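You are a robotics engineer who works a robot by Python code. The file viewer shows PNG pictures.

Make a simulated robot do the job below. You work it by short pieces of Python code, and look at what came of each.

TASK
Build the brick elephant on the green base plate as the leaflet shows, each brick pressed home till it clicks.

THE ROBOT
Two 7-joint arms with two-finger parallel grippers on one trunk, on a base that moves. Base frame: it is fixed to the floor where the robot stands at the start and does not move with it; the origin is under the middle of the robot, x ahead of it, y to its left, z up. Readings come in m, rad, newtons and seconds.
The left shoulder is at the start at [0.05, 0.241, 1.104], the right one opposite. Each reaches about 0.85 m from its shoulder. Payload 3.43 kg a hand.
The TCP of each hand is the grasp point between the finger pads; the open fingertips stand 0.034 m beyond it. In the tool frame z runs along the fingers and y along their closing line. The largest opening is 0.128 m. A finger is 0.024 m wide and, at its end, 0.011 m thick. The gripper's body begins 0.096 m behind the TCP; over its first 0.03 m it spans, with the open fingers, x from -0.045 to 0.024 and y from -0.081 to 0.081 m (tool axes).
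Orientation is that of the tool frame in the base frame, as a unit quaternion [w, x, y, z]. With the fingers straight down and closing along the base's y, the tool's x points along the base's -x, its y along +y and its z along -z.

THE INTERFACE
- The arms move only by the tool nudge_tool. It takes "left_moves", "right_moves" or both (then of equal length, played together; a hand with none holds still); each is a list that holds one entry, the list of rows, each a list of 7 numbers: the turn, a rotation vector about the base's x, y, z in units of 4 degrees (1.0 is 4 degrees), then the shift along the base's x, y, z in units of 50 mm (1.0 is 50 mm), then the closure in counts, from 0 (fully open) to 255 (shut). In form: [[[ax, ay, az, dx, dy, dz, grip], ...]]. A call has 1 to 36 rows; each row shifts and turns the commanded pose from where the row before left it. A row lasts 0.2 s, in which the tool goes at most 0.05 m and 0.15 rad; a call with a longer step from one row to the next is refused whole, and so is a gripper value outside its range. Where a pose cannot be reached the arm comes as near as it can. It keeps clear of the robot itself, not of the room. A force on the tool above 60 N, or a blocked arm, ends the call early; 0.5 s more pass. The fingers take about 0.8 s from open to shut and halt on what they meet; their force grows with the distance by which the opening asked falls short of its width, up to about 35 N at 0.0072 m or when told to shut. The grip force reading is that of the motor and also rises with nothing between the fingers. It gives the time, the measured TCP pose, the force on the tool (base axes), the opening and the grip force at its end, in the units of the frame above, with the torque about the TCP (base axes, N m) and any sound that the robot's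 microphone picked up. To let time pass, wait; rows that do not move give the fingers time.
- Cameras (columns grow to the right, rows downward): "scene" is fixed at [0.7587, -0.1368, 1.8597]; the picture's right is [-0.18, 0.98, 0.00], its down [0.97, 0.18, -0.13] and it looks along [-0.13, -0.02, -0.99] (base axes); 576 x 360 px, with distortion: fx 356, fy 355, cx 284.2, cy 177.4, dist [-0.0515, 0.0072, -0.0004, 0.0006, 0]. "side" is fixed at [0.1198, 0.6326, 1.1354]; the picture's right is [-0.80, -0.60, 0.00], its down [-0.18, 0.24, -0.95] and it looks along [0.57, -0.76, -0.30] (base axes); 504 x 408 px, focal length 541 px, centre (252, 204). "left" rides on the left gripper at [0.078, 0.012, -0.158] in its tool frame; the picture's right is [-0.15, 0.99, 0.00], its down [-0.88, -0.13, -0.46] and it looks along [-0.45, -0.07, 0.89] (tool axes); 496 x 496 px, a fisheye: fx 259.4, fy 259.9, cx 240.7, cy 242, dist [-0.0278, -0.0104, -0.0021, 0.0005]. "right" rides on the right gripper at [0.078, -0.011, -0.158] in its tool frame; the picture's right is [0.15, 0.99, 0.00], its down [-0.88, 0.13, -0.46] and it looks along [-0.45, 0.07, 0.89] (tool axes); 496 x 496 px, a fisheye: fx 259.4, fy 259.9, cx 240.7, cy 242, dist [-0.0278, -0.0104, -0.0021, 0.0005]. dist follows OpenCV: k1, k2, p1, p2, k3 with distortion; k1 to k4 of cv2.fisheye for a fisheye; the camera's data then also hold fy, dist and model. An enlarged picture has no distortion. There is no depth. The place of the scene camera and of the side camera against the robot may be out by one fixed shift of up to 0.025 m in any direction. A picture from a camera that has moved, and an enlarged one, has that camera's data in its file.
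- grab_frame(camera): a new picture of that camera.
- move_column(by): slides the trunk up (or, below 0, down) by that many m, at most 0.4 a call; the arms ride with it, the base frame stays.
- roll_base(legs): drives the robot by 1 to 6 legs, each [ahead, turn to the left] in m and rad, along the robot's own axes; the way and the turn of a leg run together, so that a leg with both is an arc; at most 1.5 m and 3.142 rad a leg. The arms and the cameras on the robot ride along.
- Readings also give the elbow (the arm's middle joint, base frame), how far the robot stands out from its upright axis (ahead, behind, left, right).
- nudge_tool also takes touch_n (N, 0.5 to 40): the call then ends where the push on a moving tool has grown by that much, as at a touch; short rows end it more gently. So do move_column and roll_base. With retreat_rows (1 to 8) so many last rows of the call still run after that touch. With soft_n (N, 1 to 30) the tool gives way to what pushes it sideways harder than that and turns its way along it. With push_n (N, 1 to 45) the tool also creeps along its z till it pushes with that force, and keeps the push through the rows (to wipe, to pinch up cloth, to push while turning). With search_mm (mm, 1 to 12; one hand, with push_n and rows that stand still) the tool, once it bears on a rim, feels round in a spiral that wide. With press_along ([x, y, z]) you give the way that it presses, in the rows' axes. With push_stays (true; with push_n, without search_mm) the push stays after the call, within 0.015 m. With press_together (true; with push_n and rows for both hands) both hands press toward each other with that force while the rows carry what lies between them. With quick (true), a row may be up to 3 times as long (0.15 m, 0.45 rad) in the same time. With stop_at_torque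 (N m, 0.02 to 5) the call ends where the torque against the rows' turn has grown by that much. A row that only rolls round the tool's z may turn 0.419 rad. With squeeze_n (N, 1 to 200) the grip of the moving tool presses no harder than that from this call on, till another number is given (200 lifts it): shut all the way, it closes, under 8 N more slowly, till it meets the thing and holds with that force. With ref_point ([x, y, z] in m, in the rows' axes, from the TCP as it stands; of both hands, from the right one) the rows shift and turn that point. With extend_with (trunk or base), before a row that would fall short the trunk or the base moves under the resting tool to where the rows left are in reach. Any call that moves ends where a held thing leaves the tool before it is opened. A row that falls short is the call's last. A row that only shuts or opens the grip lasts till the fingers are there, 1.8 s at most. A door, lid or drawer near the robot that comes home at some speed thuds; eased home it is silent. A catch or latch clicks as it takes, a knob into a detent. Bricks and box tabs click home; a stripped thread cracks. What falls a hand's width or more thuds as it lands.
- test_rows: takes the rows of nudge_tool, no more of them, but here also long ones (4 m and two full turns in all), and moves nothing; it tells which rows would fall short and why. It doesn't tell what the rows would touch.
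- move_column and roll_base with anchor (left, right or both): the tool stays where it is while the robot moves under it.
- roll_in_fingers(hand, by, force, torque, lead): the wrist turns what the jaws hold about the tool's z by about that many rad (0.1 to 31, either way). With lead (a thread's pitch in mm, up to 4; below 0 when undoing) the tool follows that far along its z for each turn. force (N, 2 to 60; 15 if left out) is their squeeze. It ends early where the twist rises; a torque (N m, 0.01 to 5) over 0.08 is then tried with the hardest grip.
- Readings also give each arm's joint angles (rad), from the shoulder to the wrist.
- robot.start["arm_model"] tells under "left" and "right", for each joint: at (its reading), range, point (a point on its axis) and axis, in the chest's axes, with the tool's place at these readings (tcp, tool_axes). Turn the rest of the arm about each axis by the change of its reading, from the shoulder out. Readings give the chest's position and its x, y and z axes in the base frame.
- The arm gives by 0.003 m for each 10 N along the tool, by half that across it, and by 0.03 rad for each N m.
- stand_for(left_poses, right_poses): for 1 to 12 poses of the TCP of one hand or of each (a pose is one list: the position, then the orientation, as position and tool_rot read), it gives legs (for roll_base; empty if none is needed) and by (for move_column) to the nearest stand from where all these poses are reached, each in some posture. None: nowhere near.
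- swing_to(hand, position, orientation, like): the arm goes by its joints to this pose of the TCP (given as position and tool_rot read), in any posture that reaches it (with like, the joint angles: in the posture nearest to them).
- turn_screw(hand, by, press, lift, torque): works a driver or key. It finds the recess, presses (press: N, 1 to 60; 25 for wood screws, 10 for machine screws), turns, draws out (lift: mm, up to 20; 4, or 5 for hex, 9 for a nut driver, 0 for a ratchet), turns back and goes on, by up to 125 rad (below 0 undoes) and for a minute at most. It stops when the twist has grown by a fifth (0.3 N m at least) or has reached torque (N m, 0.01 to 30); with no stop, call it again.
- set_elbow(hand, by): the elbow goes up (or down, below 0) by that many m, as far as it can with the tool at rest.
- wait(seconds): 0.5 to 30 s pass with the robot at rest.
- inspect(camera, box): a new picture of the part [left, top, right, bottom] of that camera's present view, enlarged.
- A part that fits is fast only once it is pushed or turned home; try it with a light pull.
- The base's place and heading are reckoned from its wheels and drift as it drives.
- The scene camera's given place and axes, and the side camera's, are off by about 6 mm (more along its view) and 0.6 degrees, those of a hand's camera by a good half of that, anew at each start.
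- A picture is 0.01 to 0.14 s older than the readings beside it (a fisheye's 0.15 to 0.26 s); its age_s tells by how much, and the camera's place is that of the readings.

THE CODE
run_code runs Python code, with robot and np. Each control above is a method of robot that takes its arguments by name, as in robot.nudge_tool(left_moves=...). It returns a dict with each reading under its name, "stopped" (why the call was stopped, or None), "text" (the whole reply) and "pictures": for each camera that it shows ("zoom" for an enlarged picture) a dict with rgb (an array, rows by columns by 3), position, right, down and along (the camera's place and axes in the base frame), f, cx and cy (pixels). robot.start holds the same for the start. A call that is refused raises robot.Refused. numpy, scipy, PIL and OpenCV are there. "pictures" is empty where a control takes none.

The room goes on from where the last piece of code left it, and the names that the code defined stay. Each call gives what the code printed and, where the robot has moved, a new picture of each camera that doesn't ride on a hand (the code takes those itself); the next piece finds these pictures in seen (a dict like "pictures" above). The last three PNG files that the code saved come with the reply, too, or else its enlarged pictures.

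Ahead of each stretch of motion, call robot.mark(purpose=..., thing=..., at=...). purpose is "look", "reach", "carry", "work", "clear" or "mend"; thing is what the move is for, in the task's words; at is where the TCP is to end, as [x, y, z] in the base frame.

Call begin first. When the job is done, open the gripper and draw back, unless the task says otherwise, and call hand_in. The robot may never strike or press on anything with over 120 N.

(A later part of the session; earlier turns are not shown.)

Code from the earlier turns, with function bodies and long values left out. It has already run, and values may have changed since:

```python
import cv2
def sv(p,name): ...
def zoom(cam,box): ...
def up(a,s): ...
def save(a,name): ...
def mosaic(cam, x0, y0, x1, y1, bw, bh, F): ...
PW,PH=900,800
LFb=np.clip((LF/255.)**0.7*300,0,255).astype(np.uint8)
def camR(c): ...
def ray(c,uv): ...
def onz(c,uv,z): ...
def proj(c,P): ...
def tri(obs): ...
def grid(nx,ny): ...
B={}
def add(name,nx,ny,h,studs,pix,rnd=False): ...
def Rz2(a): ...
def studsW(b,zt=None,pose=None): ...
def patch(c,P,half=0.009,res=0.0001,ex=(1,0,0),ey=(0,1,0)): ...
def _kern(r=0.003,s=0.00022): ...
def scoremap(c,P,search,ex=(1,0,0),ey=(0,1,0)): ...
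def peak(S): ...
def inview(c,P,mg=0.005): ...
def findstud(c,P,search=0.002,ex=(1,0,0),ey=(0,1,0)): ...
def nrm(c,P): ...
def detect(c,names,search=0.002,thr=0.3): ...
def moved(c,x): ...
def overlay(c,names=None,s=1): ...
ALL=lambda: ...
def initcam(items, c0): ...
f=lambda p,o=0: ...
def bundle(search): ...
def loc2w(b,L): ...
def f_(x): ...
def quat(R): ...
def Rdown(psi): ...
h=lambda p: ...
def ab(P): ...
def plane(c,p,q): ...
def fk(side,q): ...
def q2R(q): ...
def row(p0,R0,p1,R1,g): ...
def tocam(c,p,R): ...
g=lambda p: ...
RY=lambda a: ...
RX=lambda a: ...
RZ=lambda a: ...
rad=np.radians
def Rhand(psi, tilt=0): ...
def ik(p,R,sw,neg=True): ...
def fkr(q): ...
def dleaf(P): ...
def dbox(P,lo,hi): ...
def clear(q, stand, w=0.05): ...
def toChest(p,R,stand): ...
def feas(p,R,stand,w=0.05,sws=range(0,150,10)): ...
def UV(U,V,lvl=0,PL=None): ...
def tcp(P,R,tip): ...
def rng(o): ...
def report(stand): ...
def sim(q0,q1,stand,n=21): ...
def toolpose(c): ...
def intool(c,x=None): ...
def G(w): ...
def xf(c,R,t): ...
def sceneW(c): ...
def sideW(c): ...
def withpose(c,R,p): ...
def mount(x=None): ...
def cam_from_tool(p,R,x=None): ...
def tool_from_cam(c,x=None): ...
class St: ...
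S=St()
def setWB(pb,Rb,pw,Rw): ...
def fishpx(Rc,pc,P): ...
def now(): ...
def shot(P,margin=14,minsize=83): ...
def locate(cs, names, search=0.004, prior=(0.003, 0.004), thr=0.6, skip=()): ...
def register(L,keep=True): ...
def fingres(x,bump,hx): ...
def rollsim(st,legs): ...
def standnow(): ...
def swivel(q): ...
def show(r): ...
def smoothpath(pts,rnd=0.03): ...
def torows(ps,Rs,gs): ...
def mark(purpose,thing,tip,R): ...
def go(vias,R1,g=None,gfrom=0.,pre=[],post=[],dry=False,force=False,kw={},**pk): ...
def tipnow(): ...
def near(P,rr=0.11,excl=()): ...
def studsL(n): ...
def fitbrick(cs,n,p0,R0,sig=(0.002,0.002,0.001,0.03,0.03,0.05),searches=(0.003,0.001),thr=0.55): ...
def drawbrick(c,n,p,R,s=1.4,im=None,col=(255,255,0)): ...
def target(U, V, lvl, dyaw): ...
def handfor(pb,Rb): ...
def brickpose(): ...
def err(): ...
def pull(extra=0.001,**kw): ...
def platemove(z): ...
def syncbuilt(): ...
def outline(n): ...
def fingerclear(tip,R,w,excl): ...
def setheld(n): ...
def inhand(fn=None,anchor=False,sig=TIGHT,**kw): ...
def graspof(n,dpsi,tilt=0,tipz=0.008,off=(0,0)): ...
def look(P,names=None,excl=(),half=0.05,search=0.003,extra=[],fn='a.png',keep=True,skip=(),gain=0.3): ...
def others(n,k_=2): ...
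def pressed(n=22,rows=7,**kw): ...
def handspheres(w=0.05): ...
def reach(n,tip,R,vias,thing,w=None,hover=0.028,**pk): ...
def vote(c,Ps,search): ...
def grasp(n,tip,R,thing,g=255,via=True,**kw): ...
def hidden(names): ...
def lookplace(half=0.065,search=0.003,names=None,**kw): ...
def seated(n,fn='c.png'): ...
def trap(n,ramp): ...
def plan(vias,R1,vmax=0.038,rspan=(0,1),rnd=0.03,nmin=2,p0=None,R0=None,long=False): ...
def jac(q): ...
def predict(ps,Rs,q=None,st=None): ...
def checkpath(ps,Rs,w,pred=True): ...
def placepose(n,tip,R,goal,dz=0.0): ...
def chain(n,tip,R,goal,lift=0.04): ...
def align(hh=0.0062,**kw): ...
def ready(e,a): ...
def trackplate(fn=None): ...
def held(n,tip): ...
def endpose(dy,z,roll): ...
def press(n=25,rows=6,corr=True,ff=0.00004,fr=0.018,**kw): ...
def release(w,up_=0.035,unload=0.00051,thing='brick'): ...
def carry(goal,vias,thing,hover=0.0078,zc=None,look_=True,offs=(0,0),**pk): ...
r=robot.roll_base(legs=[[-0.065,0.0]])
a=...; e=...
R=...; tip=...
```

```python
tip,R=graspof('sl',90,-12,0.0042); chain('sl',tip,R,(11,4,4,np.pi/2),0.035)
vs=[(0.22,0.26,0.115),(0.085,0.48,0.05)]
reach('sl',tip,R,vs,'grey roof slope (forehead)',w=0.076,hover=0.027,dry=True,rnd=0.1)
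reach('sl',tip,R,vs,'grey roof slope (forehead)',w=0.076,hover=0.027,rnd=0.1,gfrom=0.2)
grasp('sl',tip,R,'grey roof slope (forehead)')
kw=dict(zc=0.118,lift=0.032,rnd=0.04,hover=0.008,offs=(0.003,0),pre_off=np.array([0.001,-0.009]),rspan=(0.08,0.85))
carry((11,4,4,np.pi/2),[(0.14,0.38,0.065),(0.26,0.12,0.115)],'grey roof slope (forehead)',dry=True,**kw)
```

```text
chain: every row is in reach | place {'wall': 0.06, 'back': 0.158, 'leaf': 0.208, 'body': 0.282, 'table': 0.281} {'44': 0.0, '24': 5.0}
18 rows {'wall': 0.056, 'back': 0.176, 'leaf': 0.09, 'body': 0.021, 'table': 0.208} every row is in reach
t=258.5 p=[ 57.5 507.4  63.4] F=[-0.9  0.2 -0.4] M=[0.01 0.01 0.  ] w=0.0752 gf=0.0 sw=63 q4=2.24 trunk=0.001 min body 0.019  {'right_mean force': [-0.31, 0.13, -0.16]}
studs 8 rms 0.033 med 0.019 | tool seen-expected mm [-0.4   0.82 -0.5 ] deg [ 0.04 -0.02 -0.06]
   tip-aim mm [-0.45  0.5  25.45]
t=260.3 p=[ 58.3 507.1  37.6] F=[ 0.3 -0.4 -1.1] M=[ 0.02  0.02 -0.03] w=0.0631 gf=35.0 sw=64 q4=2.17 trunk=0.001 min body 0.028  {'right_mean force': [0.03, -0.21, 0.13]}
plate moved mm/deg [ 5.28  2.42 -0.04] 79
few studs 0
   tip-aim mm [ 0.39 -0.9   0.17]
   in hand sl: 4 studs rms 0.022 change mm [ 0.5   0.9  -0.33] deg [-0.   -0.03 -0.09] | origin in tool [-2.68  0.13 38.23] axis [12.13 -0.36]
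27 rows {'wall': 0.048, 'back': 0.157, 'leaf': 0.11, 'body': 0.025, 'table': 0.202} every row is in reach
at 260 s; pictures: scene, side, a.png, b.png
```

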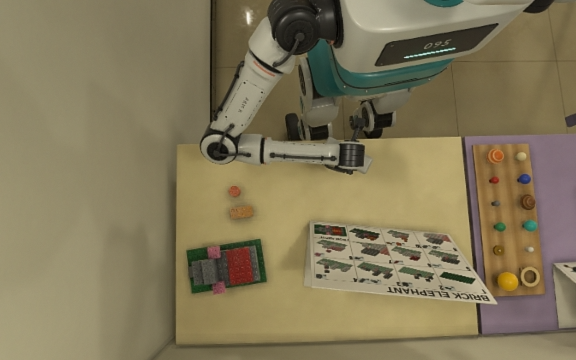

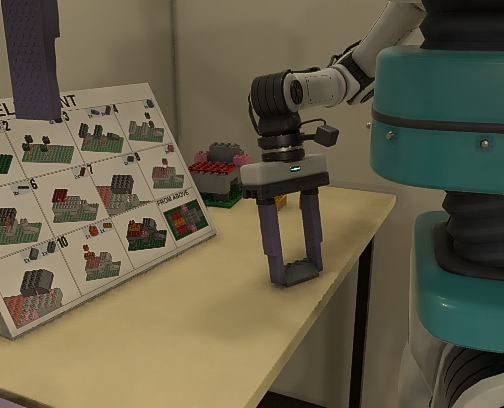

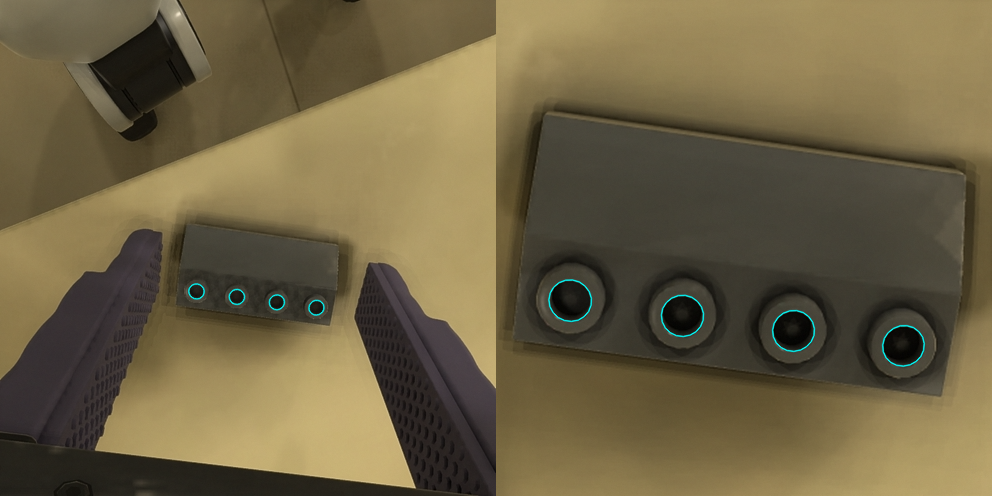

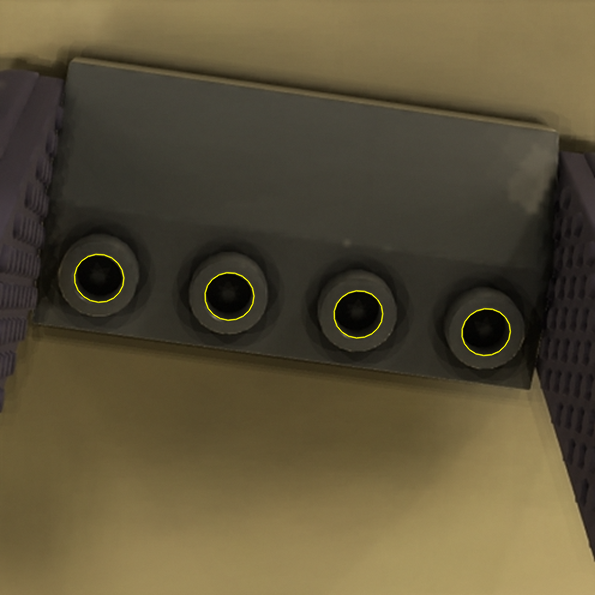

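```python
kw=dict(zc=0.12,lift=0.032,rnd=0.04,hover=0.008,offs=(0.003,0),pre_off=np.array([0.001,-0.007]),rspan=(0.08,0.82))
e,a=carry((11,4,4,np.pi/2),[(0.14,0.38,0.065),(0.27,0.09,0.118)],'grey roof slope (forehead)',**kw)
e,a=align(0.0062)
if ready(e,a) and pressed(30):
    release(0.076,0.036,thing='grey roof slope (forehead)'); seated('sl')
```

```text
t=266.2 p=[380.6  92.6 129.5] F=[ 1.   1.1 -0.8] M=[ 0.    0.01 -0.03] w=0.0631 gf=34.6 sw=83 q4=1.11 trunk=0.001 min wall 0.061  {'right_mean force': [-0.3, -0.01, -0.12]}
studs 25 rms 0.056 med 0.025 | tool seen-expected mm [-1.57 -1.38  0.4 ] deg [-0.01 -0.09  0.01]
   in hand sl: 4 studs rms 0.032 change mm [ 0.04  0.2  -0.  ] deg [ 0.   -0.01  0.04] | origin in tool [-2.87  0.08 38.19] axis [12.13 -0.35]
   brick-goal (u,v,z) mm [ 1.65 -1.23  8.73] deg [ 0.22 -0.21  0.09]
t=267.1 p=[380.1  92.9 126.8] F=[-0.6  0.3 -0.3] M=[ 0.04  0.   -0.02] w=0.0631 gf=34.2 sw=83 q4=1.08 trunk=0.001 min wall 0.059  {'right_mean force': [0.21, -0.07, -0.34]}
studs 25 rms 0.049 med 0.019 | tool seen-expected mm [ 0.19 -0.75 -0.52] deg [ 0.02 -0.09 -0.02]
   in hand sl: 4 studs rms 0.035 change mm [0.04 0.21 0.01] deg [ 0.   -0.01  0.03] | origin in tool [-2.88  0.09 38.18] axis [12.13 -0.35]
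   brick-goal (u,v,z) mm [ 0.41 -0.2   5.11] deg [-0.25  0.39  0.06]
t=268.7 p=[380.   93.9 120.2] F=[-0.3 -1.5 30.7] M=[0.08 0.28 0.11] w=0.0631 gf=34.9 sw=83 q4=1.06 trunk=0.001 min wall 0.062  {'right_mean force': [-0.89, -1.15, 27.02], 'heard': 'click'}
studs 25 rms 0.057 med 0.025 | tool seen-expected mm [ 0.11 -0.73  0.11] deg [-0.01 -0.17  0.11]
   in hand sl: 4 studs rms 0.034 change mm [0.03 0.2  0.01] deg [ 0.   -0.02  0.02] | origin in tool [-2.86  0.09 38.18] axis [12.13 -0.34]
   brick-goal (u,v,z) mm [-0.21 -0.08 -0.8 ] deg [ 0.09 -0.15 -0.07]
t=270.9 p=[381.1  94.  155.1] F=[ 0.5  0.1 -0.2] M=[-0.01  0.04  0.03] w=0.0758 gf=0.0 sw=81 q4=1.13 trunk=0.0 min wall 0.061  
studs 42 rms 0.062 med 0.038 | tool seen-expected mm [-1.16 -0.61  0.4 ] deg [-0.   -0.19  0.02]
   seated sl: 12 studs rms 0.043 off mm [-0.02  0.08 -0.12] deg [ 0.   -0.05  0.  ]
at 271 s; pictures: scene, side, a.png, c.png
```

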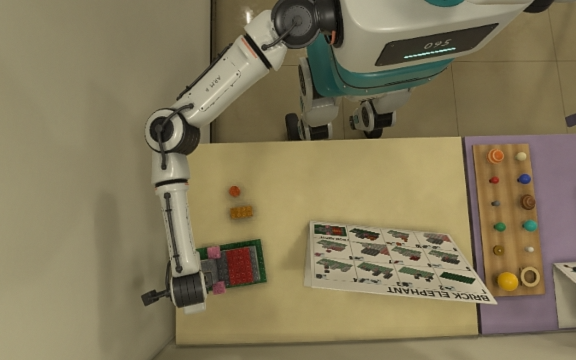

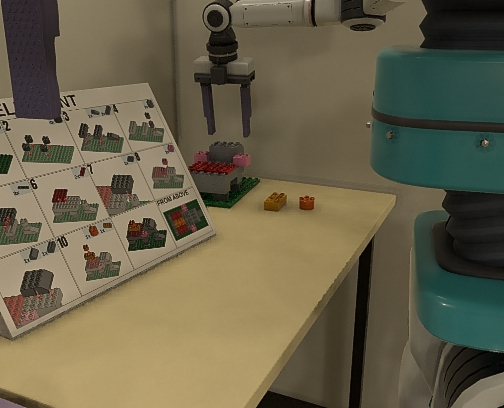

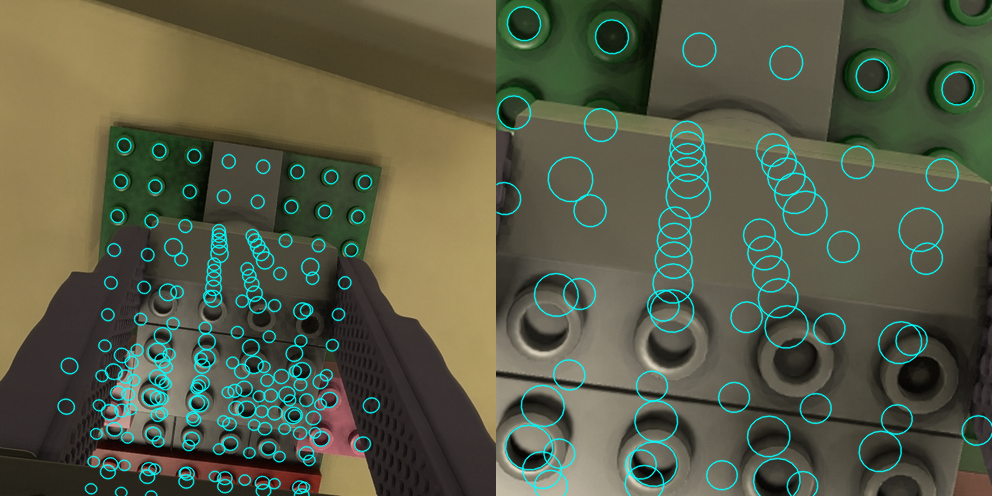

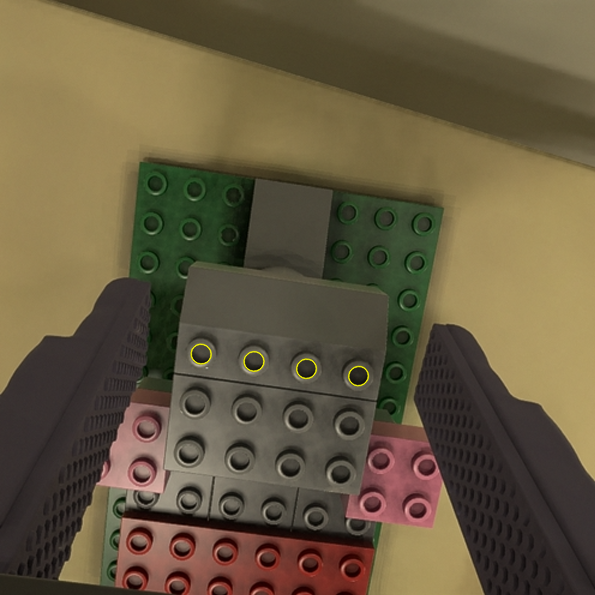

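```python
tip,R=graspof('ye',0,0,0.008); print(fingerclear(tip,R,0.044,['ye'])); chain('ye',tip,R,(4,4,10/3,np.pi))
reach('ye',tip,R,[(0.27,0.14,0.12),(0.217,0.195,0.07)],'yellow 2x4 brick',w=0.044,hover=0.026,rnd=0.05,gfrom=0.3)
grasp('ye',tip,R,'yellow 2x4 brick')
e,a=carry((4,4,10/3,np.pi),[(0.27,0.205,0.10)],'yellow 2x4 brick',zc=0.106,lift=0.06,rnd=0.04,hover=0.0085)
if not ready(e,a): e,a=align()
if ready(e,a) and pressed(30):
    release(0.044,0.034,thing='yellow 2x4 brick'); seated('ye')
```

```text
{}
chain: every row is in reach | place {'wall': 0.106, 'back': 0.168, 'leaf': 0.134, 'body': 0.275, 'table': 0.269} {}
t=273.1 p=[213.7 197.   67.2] F=[-0.5  0.9  0.3] M=[ 0.01 -0.01  0.02] w=0.0445 gf=0.2 sw=103 q4=1.86 trunk=0.006 min wall 0.040  {'right_mean force': [0.24, -0.29, -0.24]}
studs 24 rms 0.046 med 0.044 | tool seen-expected mm [ 0.55  1.44 -0.04] deg [-0.13 -0.   -0.01]
   tip-aim mm [-0.93 -0.86 25.16]
t=274.6 p=[214.5 200.   42.5] F=[ 0.6 -0.3 -0.1] M=[-0.01 -0.03  0.03] w=0.0304 gf=35.2 sw=104 q4=1.81 trunk=0.006 min wall 0.045  {'right_mean force': [0.05, 0.06, -0.07]}
plate moved mm/deg [ 5.65  2.26 -0.08] 73
studs 8 rms 0.046 med 0.045 | tool seen-expected mm [ 0.52 -0.32 -0.31] deg [-0.01 -0.02  0.05]
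   tip-aim mm [-0.2   0.45  0.19]
   in hand ye: 8 studs rms 0.046 change mm [ 0.18  0.02 -0.12] deg [-0.02 -0.14 -0.01] | origin in tool [ 0.24 -0.14 42.3 ] axis [0.1  0.02]
t=276.9 p=[368.9 199.8 121.4] F=[-0.5 -0.9 -0.8] M=[-0.02  0.    0.  ] w=0.0304 gf=35.5 sw=80 q4=1.26 trunk=0.006 min wall 0.106  {'right_mean force': [-0.19, 0.44, -0.63]}
studs 29 rms 0.081 med 0.045 | tool seen-expected mm [-0.83 -0.42  0.41] deg [ 0.08 -0.03 -0.55]
   in hand ye: 8 studs rms 0.040 change mm [-0.04  0.01 -0.01] deg [-0.04 -0.04  0.  ] | origin in tool [ 0.26 -0.14 42.32] axis [0.14 0.06]
   brick-goal (u,v,z) mm [-0.27  1.23  9.08] deg [ 0.07  0.01 -0.39]
t=278.5 p=[366.1 197.9 112.7] F=[-1.7 -1.4 29.7] M=[-0.06  0.21 -0.09] w=0.0304 gf=35.1 sw=80 q4=1.24 trunk=0.006 min wall 0.108  {'right_mean force': [-0.9, -1.6, 25.38], 'heard': 'click'}
studs 28 rms 0.075 med 0.049 | tool seen-expected mm [0.74 1.07 0.02] deg [ 0.12 -0.18 -0.01]
   in hand ye: 8 studs rms 0.040 change mm [-0.02  0.02 -0.04] deg [-0.03 -0.12 -0.02] | origin in tool [ 0.21 -0.14 42.34] axis [0.23 0.06]
   brick-goal (u,v,z) mm [-0.1   0.07 -0.07] deg [0.25 0.15 0.02]
t=280.4 p=[366.5 199.5 145. ] F=[0.5 0.4 0.7] M=[-0.01 -0.02 -0.02] w=0.0446 gf=0.1 sw=78 q4=1.30 trunk=0.006 min wall 0.101  
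studs 40 rms 0.068 med 0.032 | tool seen-expected mm [ 0.31 -1.09 -0.95] deg [ 0.01 -0.23 -0.25]
   seated ye: 24 studs rms 0.034 off mm [ 0.11  0.08 -0.14] deg [-0.07 -0.13  0.08]
at 280 s; pictures: scene, side, b.png, a.png, c.png
```

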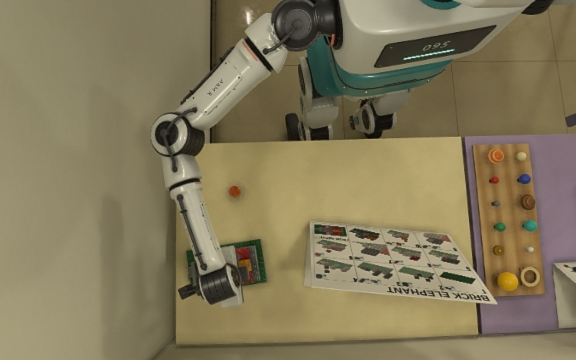

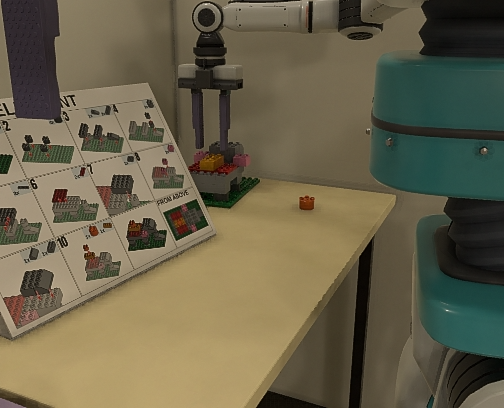

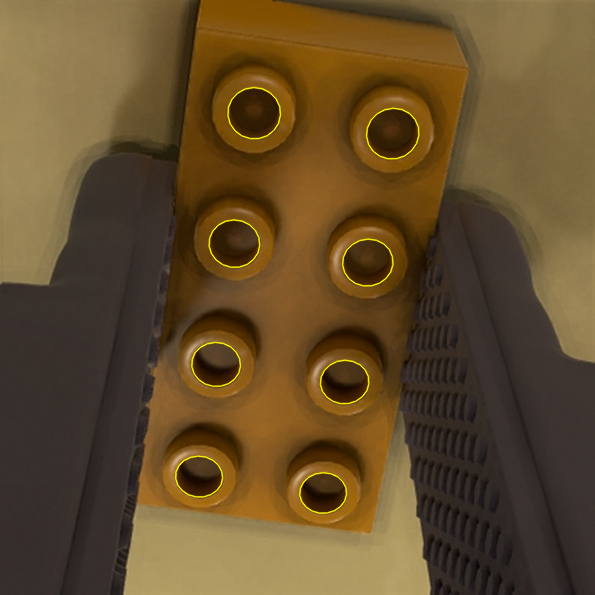

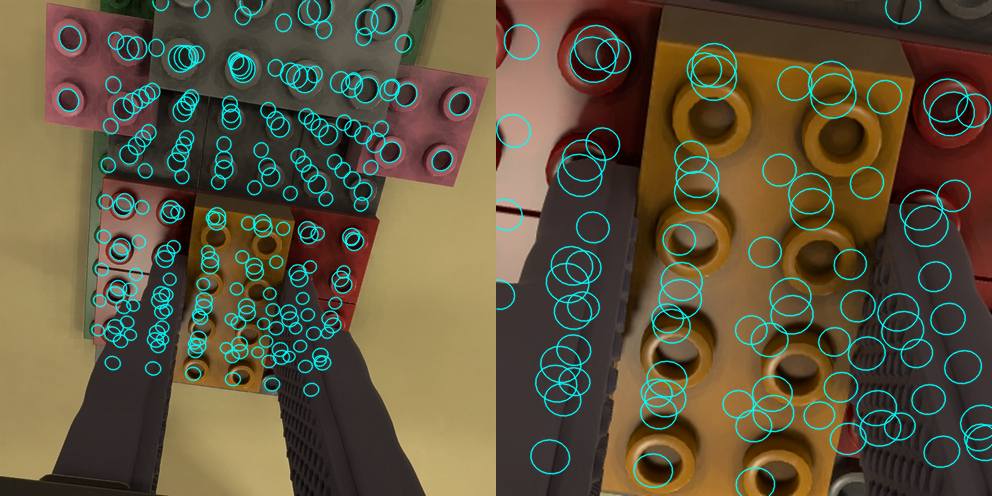

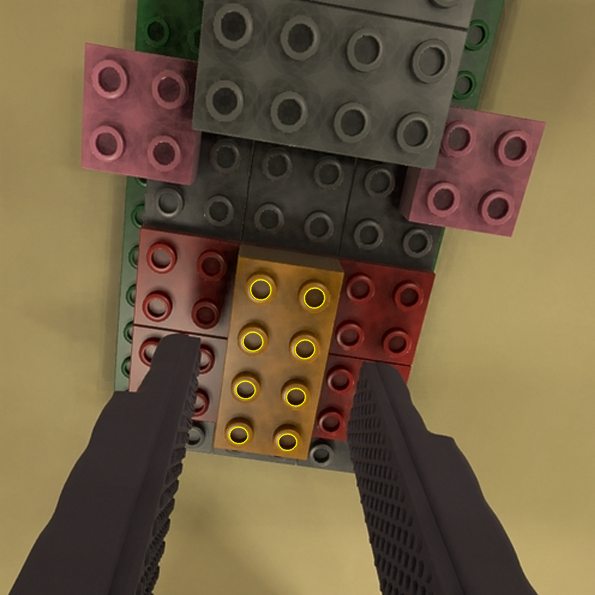

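```python
tip,R=graspof('or',0,0,0.006); chain('or',tip,R,(4,4,13/3,np.pi))
reach('or',tip,R,[(0.26,0.19,0.11),(0.157,0.181,0.065)],'orange round brick',w=0.044,hover=0.026,rnd=0.05)
grasp('or',tip,R,'orange round brick')
e,a=carry((4,4,13/3,np.pi),[(0.27,0.195,0.118)],'orange round brick',zc=0.124,lift=0.06,rnd=0.04,hover=0.0085)
if not ready(e,a): e,a=align()
if ready(e,a) and pressed(20):
    release(0.046,0.04,thing='orange round brick'); seated('or')
```

```text
chain: every row is in reach | place {'wall': 0.105, 'back': 0.168, 'leaf': 0.134, 'body': 0.279, 'table': 0.273} {}
t=282.6 p=[152.4 180.9  65.5] F=[0.6 0.2 0.1] M=[ 0.01 -0.01  0.01] w=0.0446 gf=0.1 sw=116 q4=2.03 trunk=0.006 min wall 0.030  {'right_mean force': [0.57, -0.16, -0.02]}
studs 4 rms 0.031 med 0.026 | tool seen-expected mm [-1.06 -0.54 -0.02] deg [-0.05  0.02  0.05]
   tip-aim mm [-0.61  0.47 25.47]
t=284.3 p=[151.9 178.2  40.2] F=[ 0.  -0.3  0.6] M=[ 0.03 -0.04 -0.05] w=0.03 gf=35.2 sw=117 q4=1.97 trunk=0.006 min wall 0.031  {'right_mean force': [0.31, 0.06, -0.27]}
plate moved mm/deg [5.92 2.28 0.13] 67
few studs 0
   tip-aim mm [-0.02 -1.64  0.22]
   in hand or: 4 studs rms 0.040 change mm [-0.88 -0.72  0.37] deg [ 0.01 -0.17 -0.11] | origin in tool [-0.67 -0.07 39.85] axis [0.1  0.19]
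t=286.8 p=[369.2 199.2 138.6] F=[-0.9  0.1 -0.6] M=[-0.02  0.    0.  ] w=0.03 gf=34.9 sw=78 q4=1.28 trunk=0.006 min wall 0.104  {'right_mean force': [0.1, 0.22, -0.12]}
studs 34 rms 0.073 med 0.042 | tool seen-expected mm [-1.17  0.3  -0.22] deg [-0.02 -0.01  0.05]
   in hand or: 4 studs rms 0.047 change mm [-0.05 -0.09 -0.  ] deg [-0.01 -0.07 -0.03] | origin in tool [-0.65 -0.17 39.85] axis [0.17 0.2 ]
   brick-goal (u,v,z) mm [-1.37  1.13  8.94] deg [ 0.31  0.18 -0.39]
t=287.7 p=[367.4 197.2 136.1] F=[-0.9  1.1 -0.2] M=[-0.01  0.01  0.01] w=0.03 gf=35.2 sw=79 q4=1.28 trunk=0.006 min wall 0.104  {'right_mean force': [0.33, -0.32, -0.39]}
studs 32 rms 0.079 med 0.044 | tool seen-expected mm [-0.11  0.38 -0.54] deg [-0.08 -0.05 -0.04]
   in hand or: 4 studs rms 0.048 change mm [-0.05 -0.09 -0.  ] deg [-0.01 -0.07 -0.04] | origin in tool [-0.65 -0.17 39.85] axis [0.17 0.2 ]
   brick-goal (u,v,z) mm [0.71 0.11 6.07] deg [ 0.19 -0.33  0.1 ]
t=289.3 p=[365.8 198.8 129.3] F=[-3.4 -1.4 19.8] M=[-0.06  0.05  0.07] w=0.03 gf=35.4 sw=79 q4=1.26 trunk=0.006 min wall 0.106  {'right_mean force': [-1.76, -1.47, 19.01], 'heard': 'click'}
studs 32 rms 0.080 med 0.042 | tool seen-expected mm [ 1.35 -0.58 -0.23] deg [-0.01 -0.08 -0.03]
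   in hand or: 4 studs rms 0.047 change mm [-0.02 -0.07 -0.06] deg [-0.02 -0.11 -0.02] | origin in tool [-0.7  -0.15 39.91] axis [0.22 0.21]
   brick-goal (u,v,z) mm [-0.45  0.   -0.43] deg [ 0.17  0.35 -0.01]
t=291.2 p=[368.2 197.9 167.2] F=[ 0.1 -0.5 -0.1] M=[0.   0.01 0.01] w=0.0462 gf=0.0 sw=76 q4=1.30 trunk=0.007 min wall 0.101  
few studs 0
at 291 s; pictures: scene, side, b.png, a.png
```

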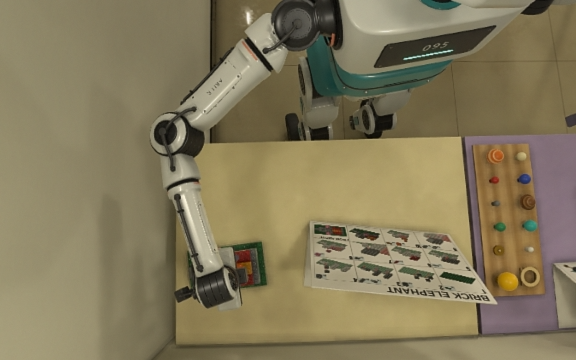

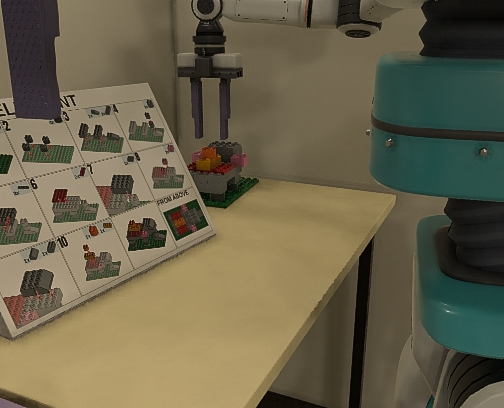

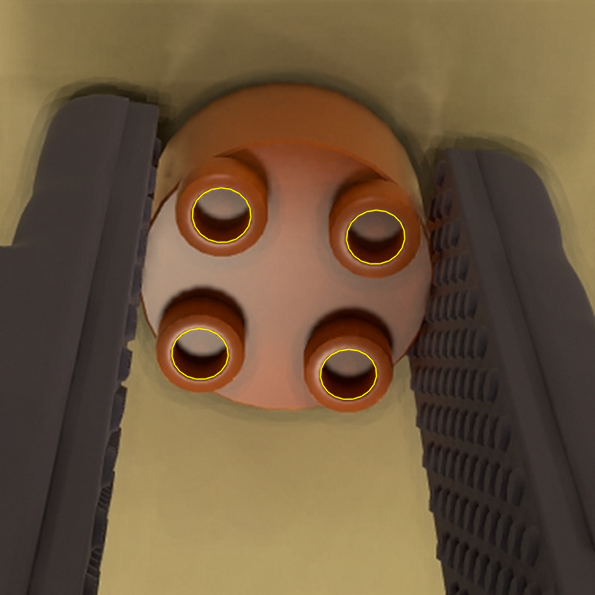

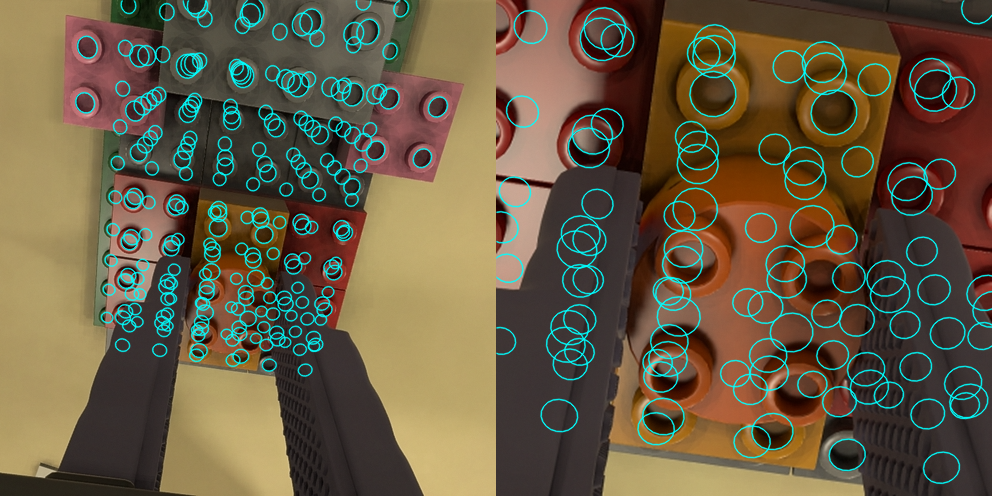

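```python
now(); c=shot(np.vstack([studsW(B[n]) for n in('plate','or','24')]),5)
z=sideW(zoom('side',[180,130,280,215])); z2=sceneW(zoom('scene',[180,232,276,296]))
save(np.hstack([overlay(c,['or','24','p1','p2'],1.6),up(c['rgb'],1.6)]),'a.png'); save(overlay(z,['or','24','p1','p2','sl'],2),'b.png'); save(overlay(z2,['plate'],1.6),'c.png')
```

```text
at 291 s; pictures: a.png, b.png, c.png
```

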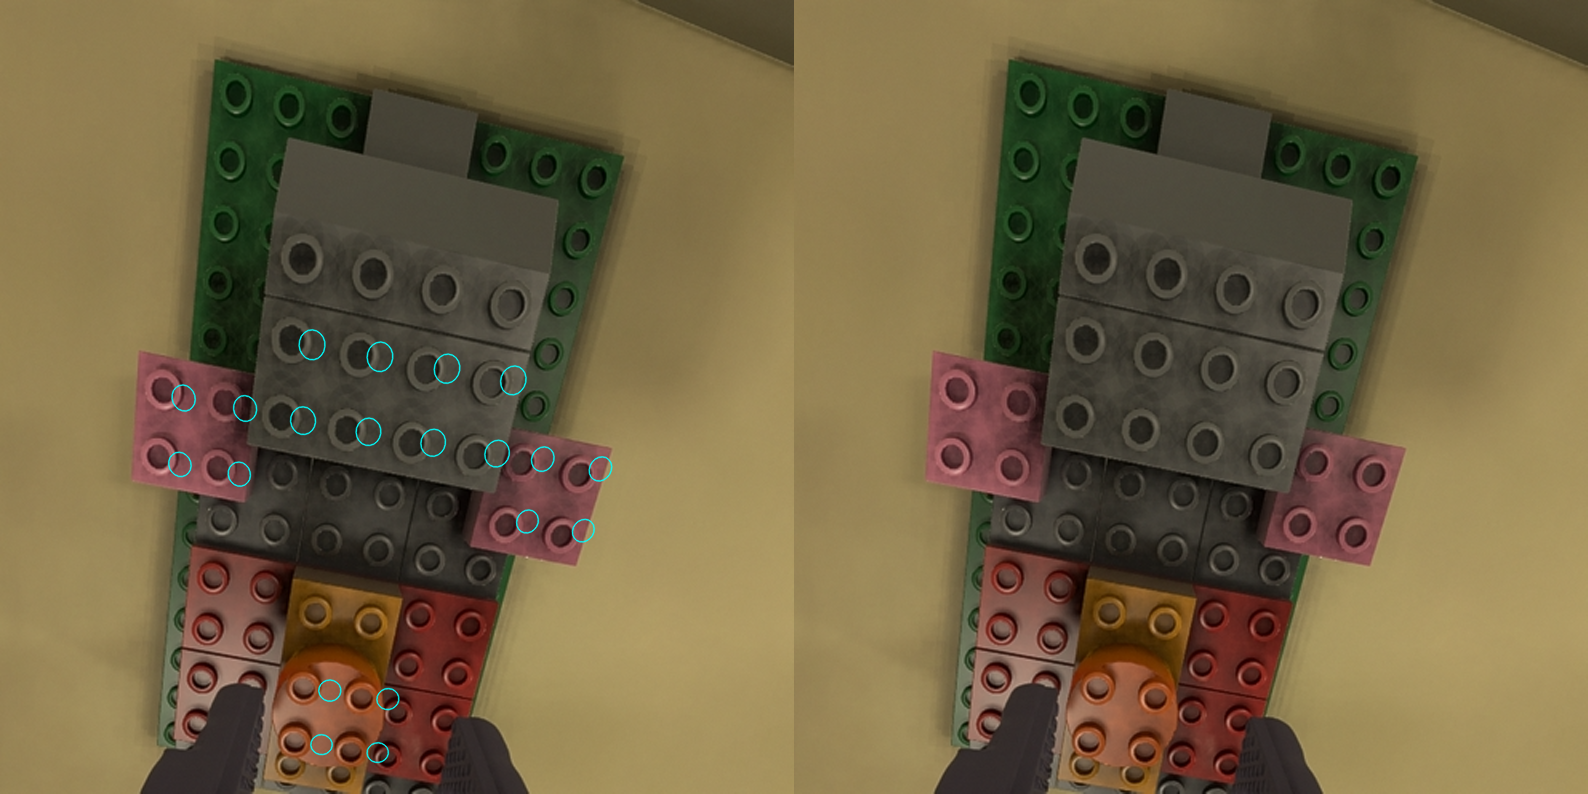

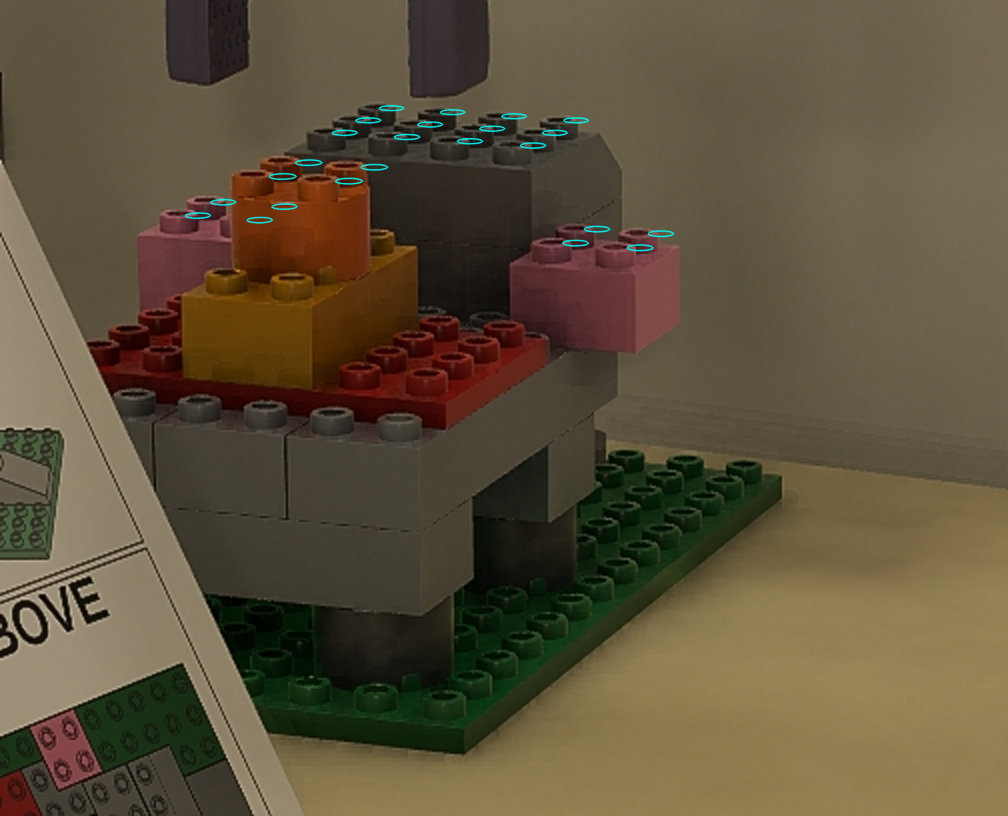

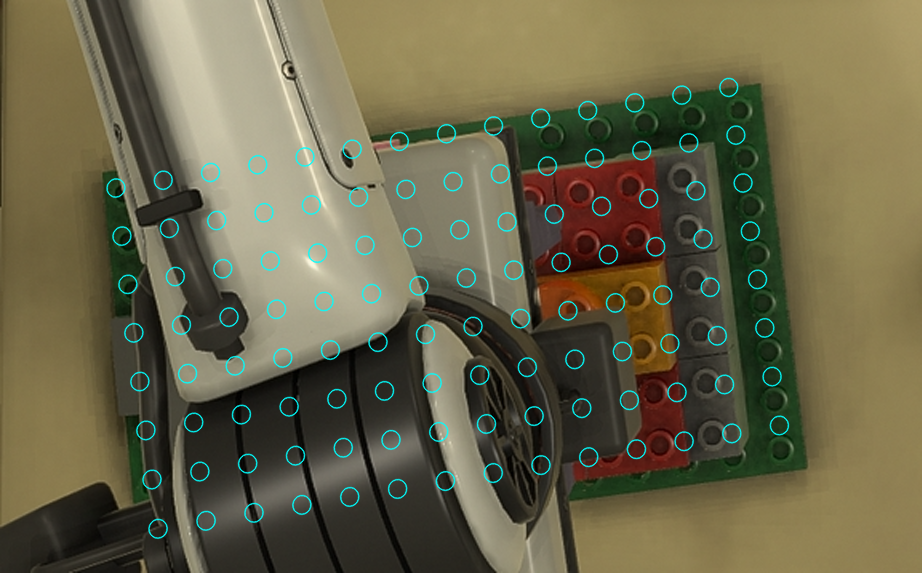

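```python
now(); tp=np.array([0.18,0.23,0.15])
mark('clear','brick elephant',tp,S.Rw)
r=go([tipnow()+[-0.02,0,0.022],tp],S.Rw,g=0,gfrom=0.1,rnd=0.03,post=[0])
# re-find the plate from above
c=sceneW(zoom('scene',[180,234,280,296])); b=B['plate']; best=None; p0=b['pose'].copy()
for dy in(-3,-2,-1,0):
    b['pose']=p0+[0.005,0.002,rad(dy)]; syncbuilt(); P=np.vstack([studsW(B[n]) for n in('24','sl','p1','p2','or')]); d=vote(c,P,0.005)
    sc=np.mean([findstud(c,p+d,0.0006)[1] for p in P])
    if best is None or sc>best[0]: best=(sc,b['pose']+[d[0],d[1],0])
b['pose']=best[1]; syncbuilt(); trackplate(); trackplate()
cs=[sceneW(zoom('scene',bx)) for bx in([180,234,280,296],)]+[sideW(zoom('side',[182,135,272,212]))]
for n in S.built:
    pt,Rt=target(*S.at[n]); res=[]
    for c_ in cs:
        ds=[]
        for P in studsW(B[n]):
            Q,sc=findstud(c_,P,0.0015)
            if sc>0.72:
                vv=P-c_['position']; vv/=np.linalg.norm(vv); dd=Q-P; ds.append(np.linalg.norm(dd-vv*(dd@vv))*1000)
        res.append(f'{len(ds)} studs, med {np.median(ds):.2f} mm' if ds else 'hidden')
    print(n,S.at[n][:3],res)
# top view in leaflet orientation
Ru=target(0,0,0,0)[1]; ctr=target(7,4,3,0)[0]
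top=patch(cs[0],ctr,0.135,0.0003,Ru[:,0],-Ru[:,1])[170:-170]
ref=cv2.resize(LFb[2*PH+150:2*PH+740,3*PW:],(901,top.shape[0]))
save(np.vstack([np.clip(top*1.35,0,255).astype(np.uint8),ref]),'a.png'); save(np.clip(up(cs[1]['rgb'],2)*1.4,0,255).astype(np.uint8),'b.png')
c=shot(np.vstack([studsW(B[n]) for n in('plate','or','24')]),5); save(up(c['rgb'],2),'c.png')
```

```text
t=293.2 p=[180.5 230.3 183.6] F=[-0.4  0.5 -0.1] M=[-0.03 -0.04  0.  ] w=0.1278 gf=0.0 sw=97 q4=2.16 trunk=0.007 min wall 0.031  
plate moved mm/deg [11.03  3.75 -1.52] 66
plate moved mm/deg [11.03  3.75 -1.52] 65
d1 (7, 6, 0) ['hidden', 'hidden']
d2 (2, 6, 0) ['hidden', 'hidden']
d3 (7, 2, 0) ['hidden', 'hidden']
d4 (2, 2, 0) ['hidden', 'hidden']
b6 (2, 4, 1) ['hidden', 'hidden']
a6 (7, 4, 1) ['hidden', 'hidden']
tr (12, 4, 0) ['hidden', 'hidden']
g1 (11, 4, 1) ['hidden', 'hidden']
g2 (11, 4, 2) ['hidden', 'hidden']
a8 (5, 6, 2) ['9 studs, med 1.07 mm', '1 studs, med 0.18 mm']
b8 (5, 2, 2) ['12 studs, med 0.96 mm', '1 studs, med 0.07 mm']
c8 (5, 4, 2) ['3 studs, med 0.13 mm', '2 studs, med 0.21 mm']
r2 (5, 4, 3) ['6 studs, med 0.20 mm', '1 studs, med 0.20 mm']
r1 (3, 4, 3) ['7 studs, med 0.16 mm', '3 studs, med 0.23 mm']
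44 (10, 4, 3) ['hidden', 'hidden']
p2 (8, 7, 3) ['3 studs, med 0.16 mm', 'hidden']
p1 (8, 1, 3) ['4 studs, med 0.19 mm', 'hidden']
24 (9, 4, 4) ['8 studs, med 0.23 mm', '1 studs, med 0.25 mm']
sl (11, 4, 4) ['4 studs, med 0.16 mm', '1 studs, med 0.23 mm']
ye (4, 4, 3.3333333333333335) ['4 studs, med 0.22 mm', 'hidden']
or (4, 4, 4.333333333333333) ['4 studs, med 0.20 mm', 'hidden']
at 293 s; pictures: scene, side, a.png, b.png, c.png
```

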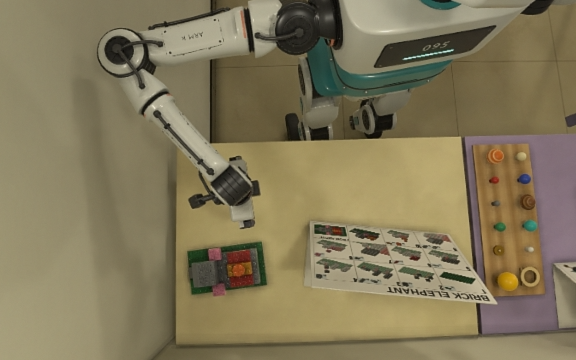

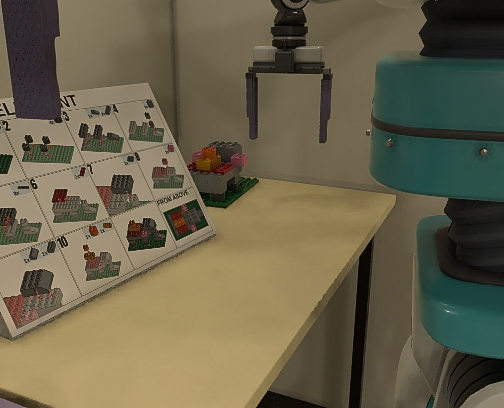

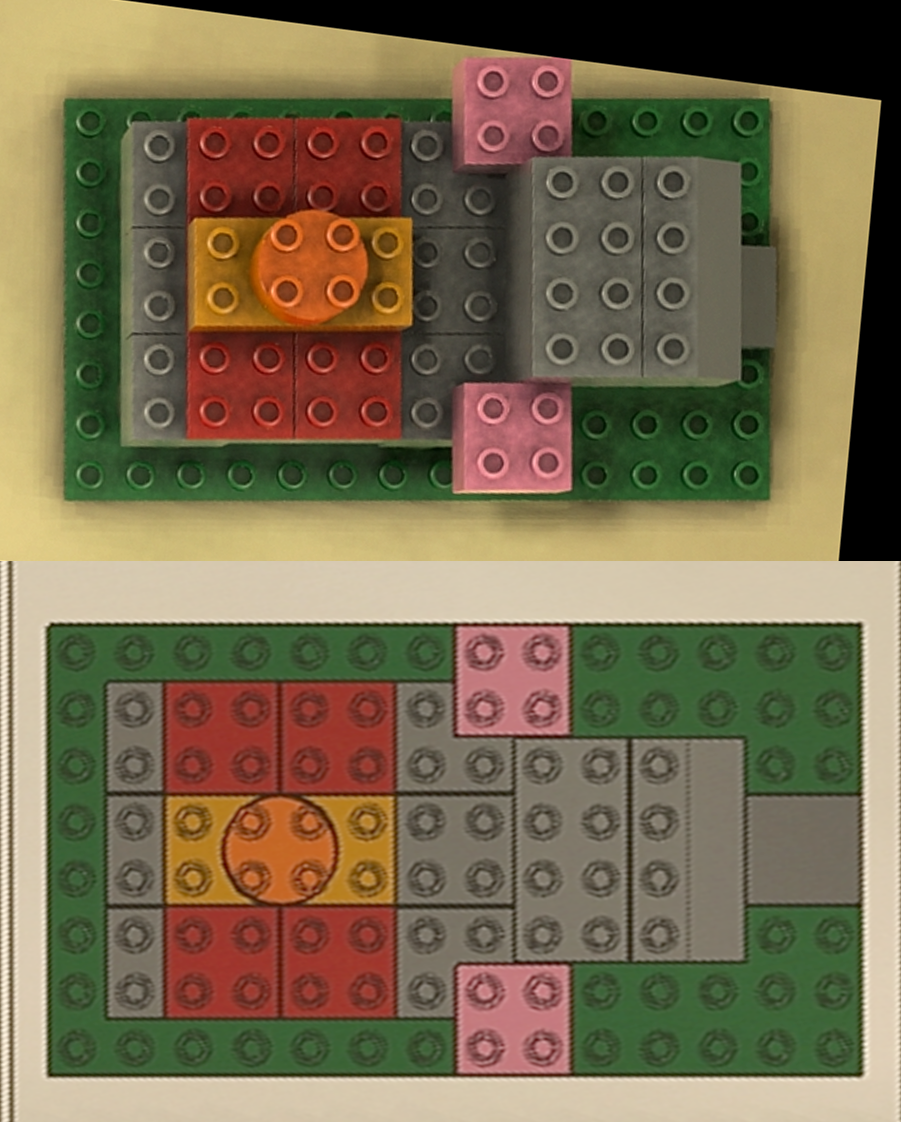

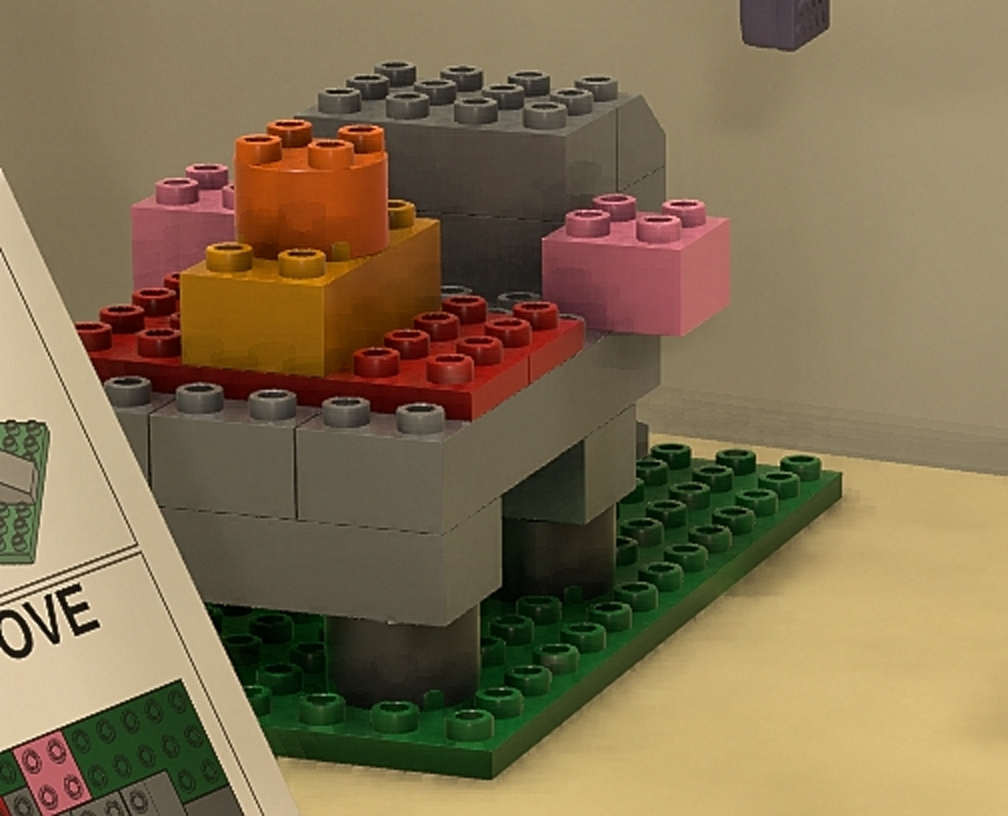

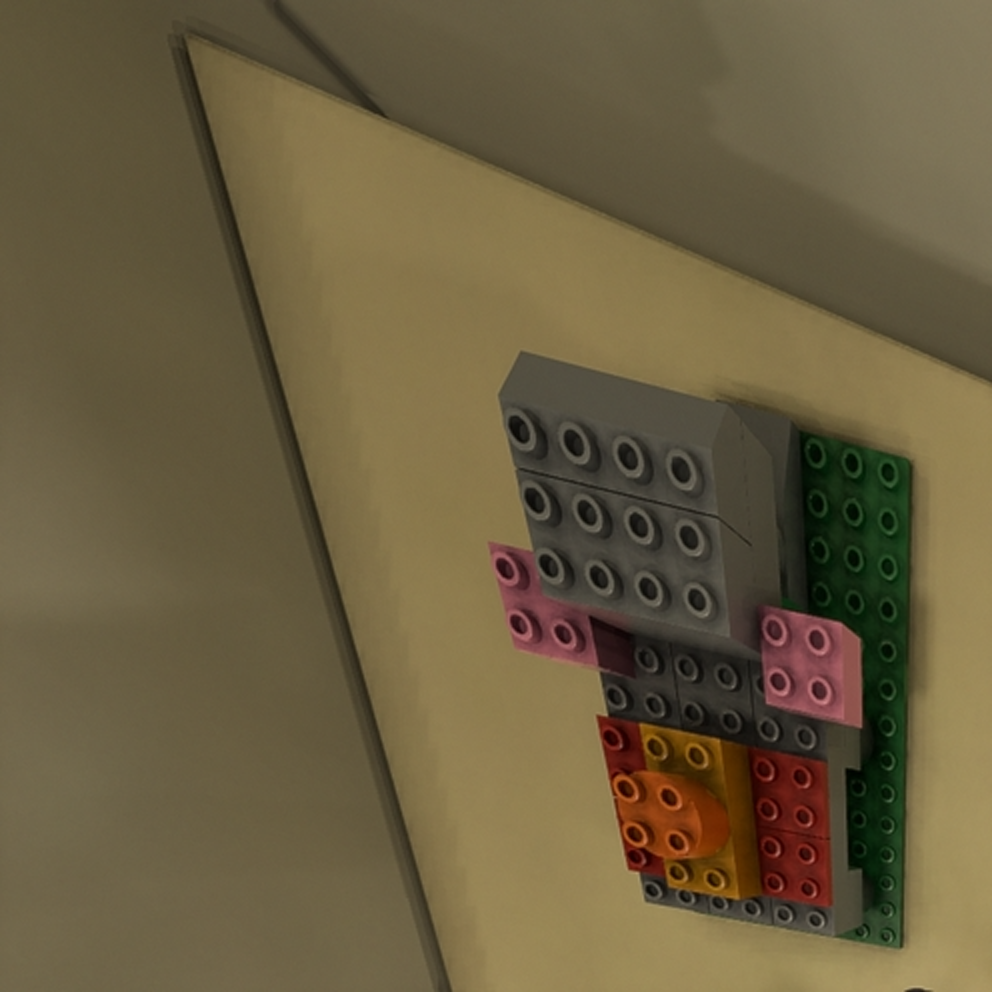

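Request:
hand_in()

```text
Handed in.
```

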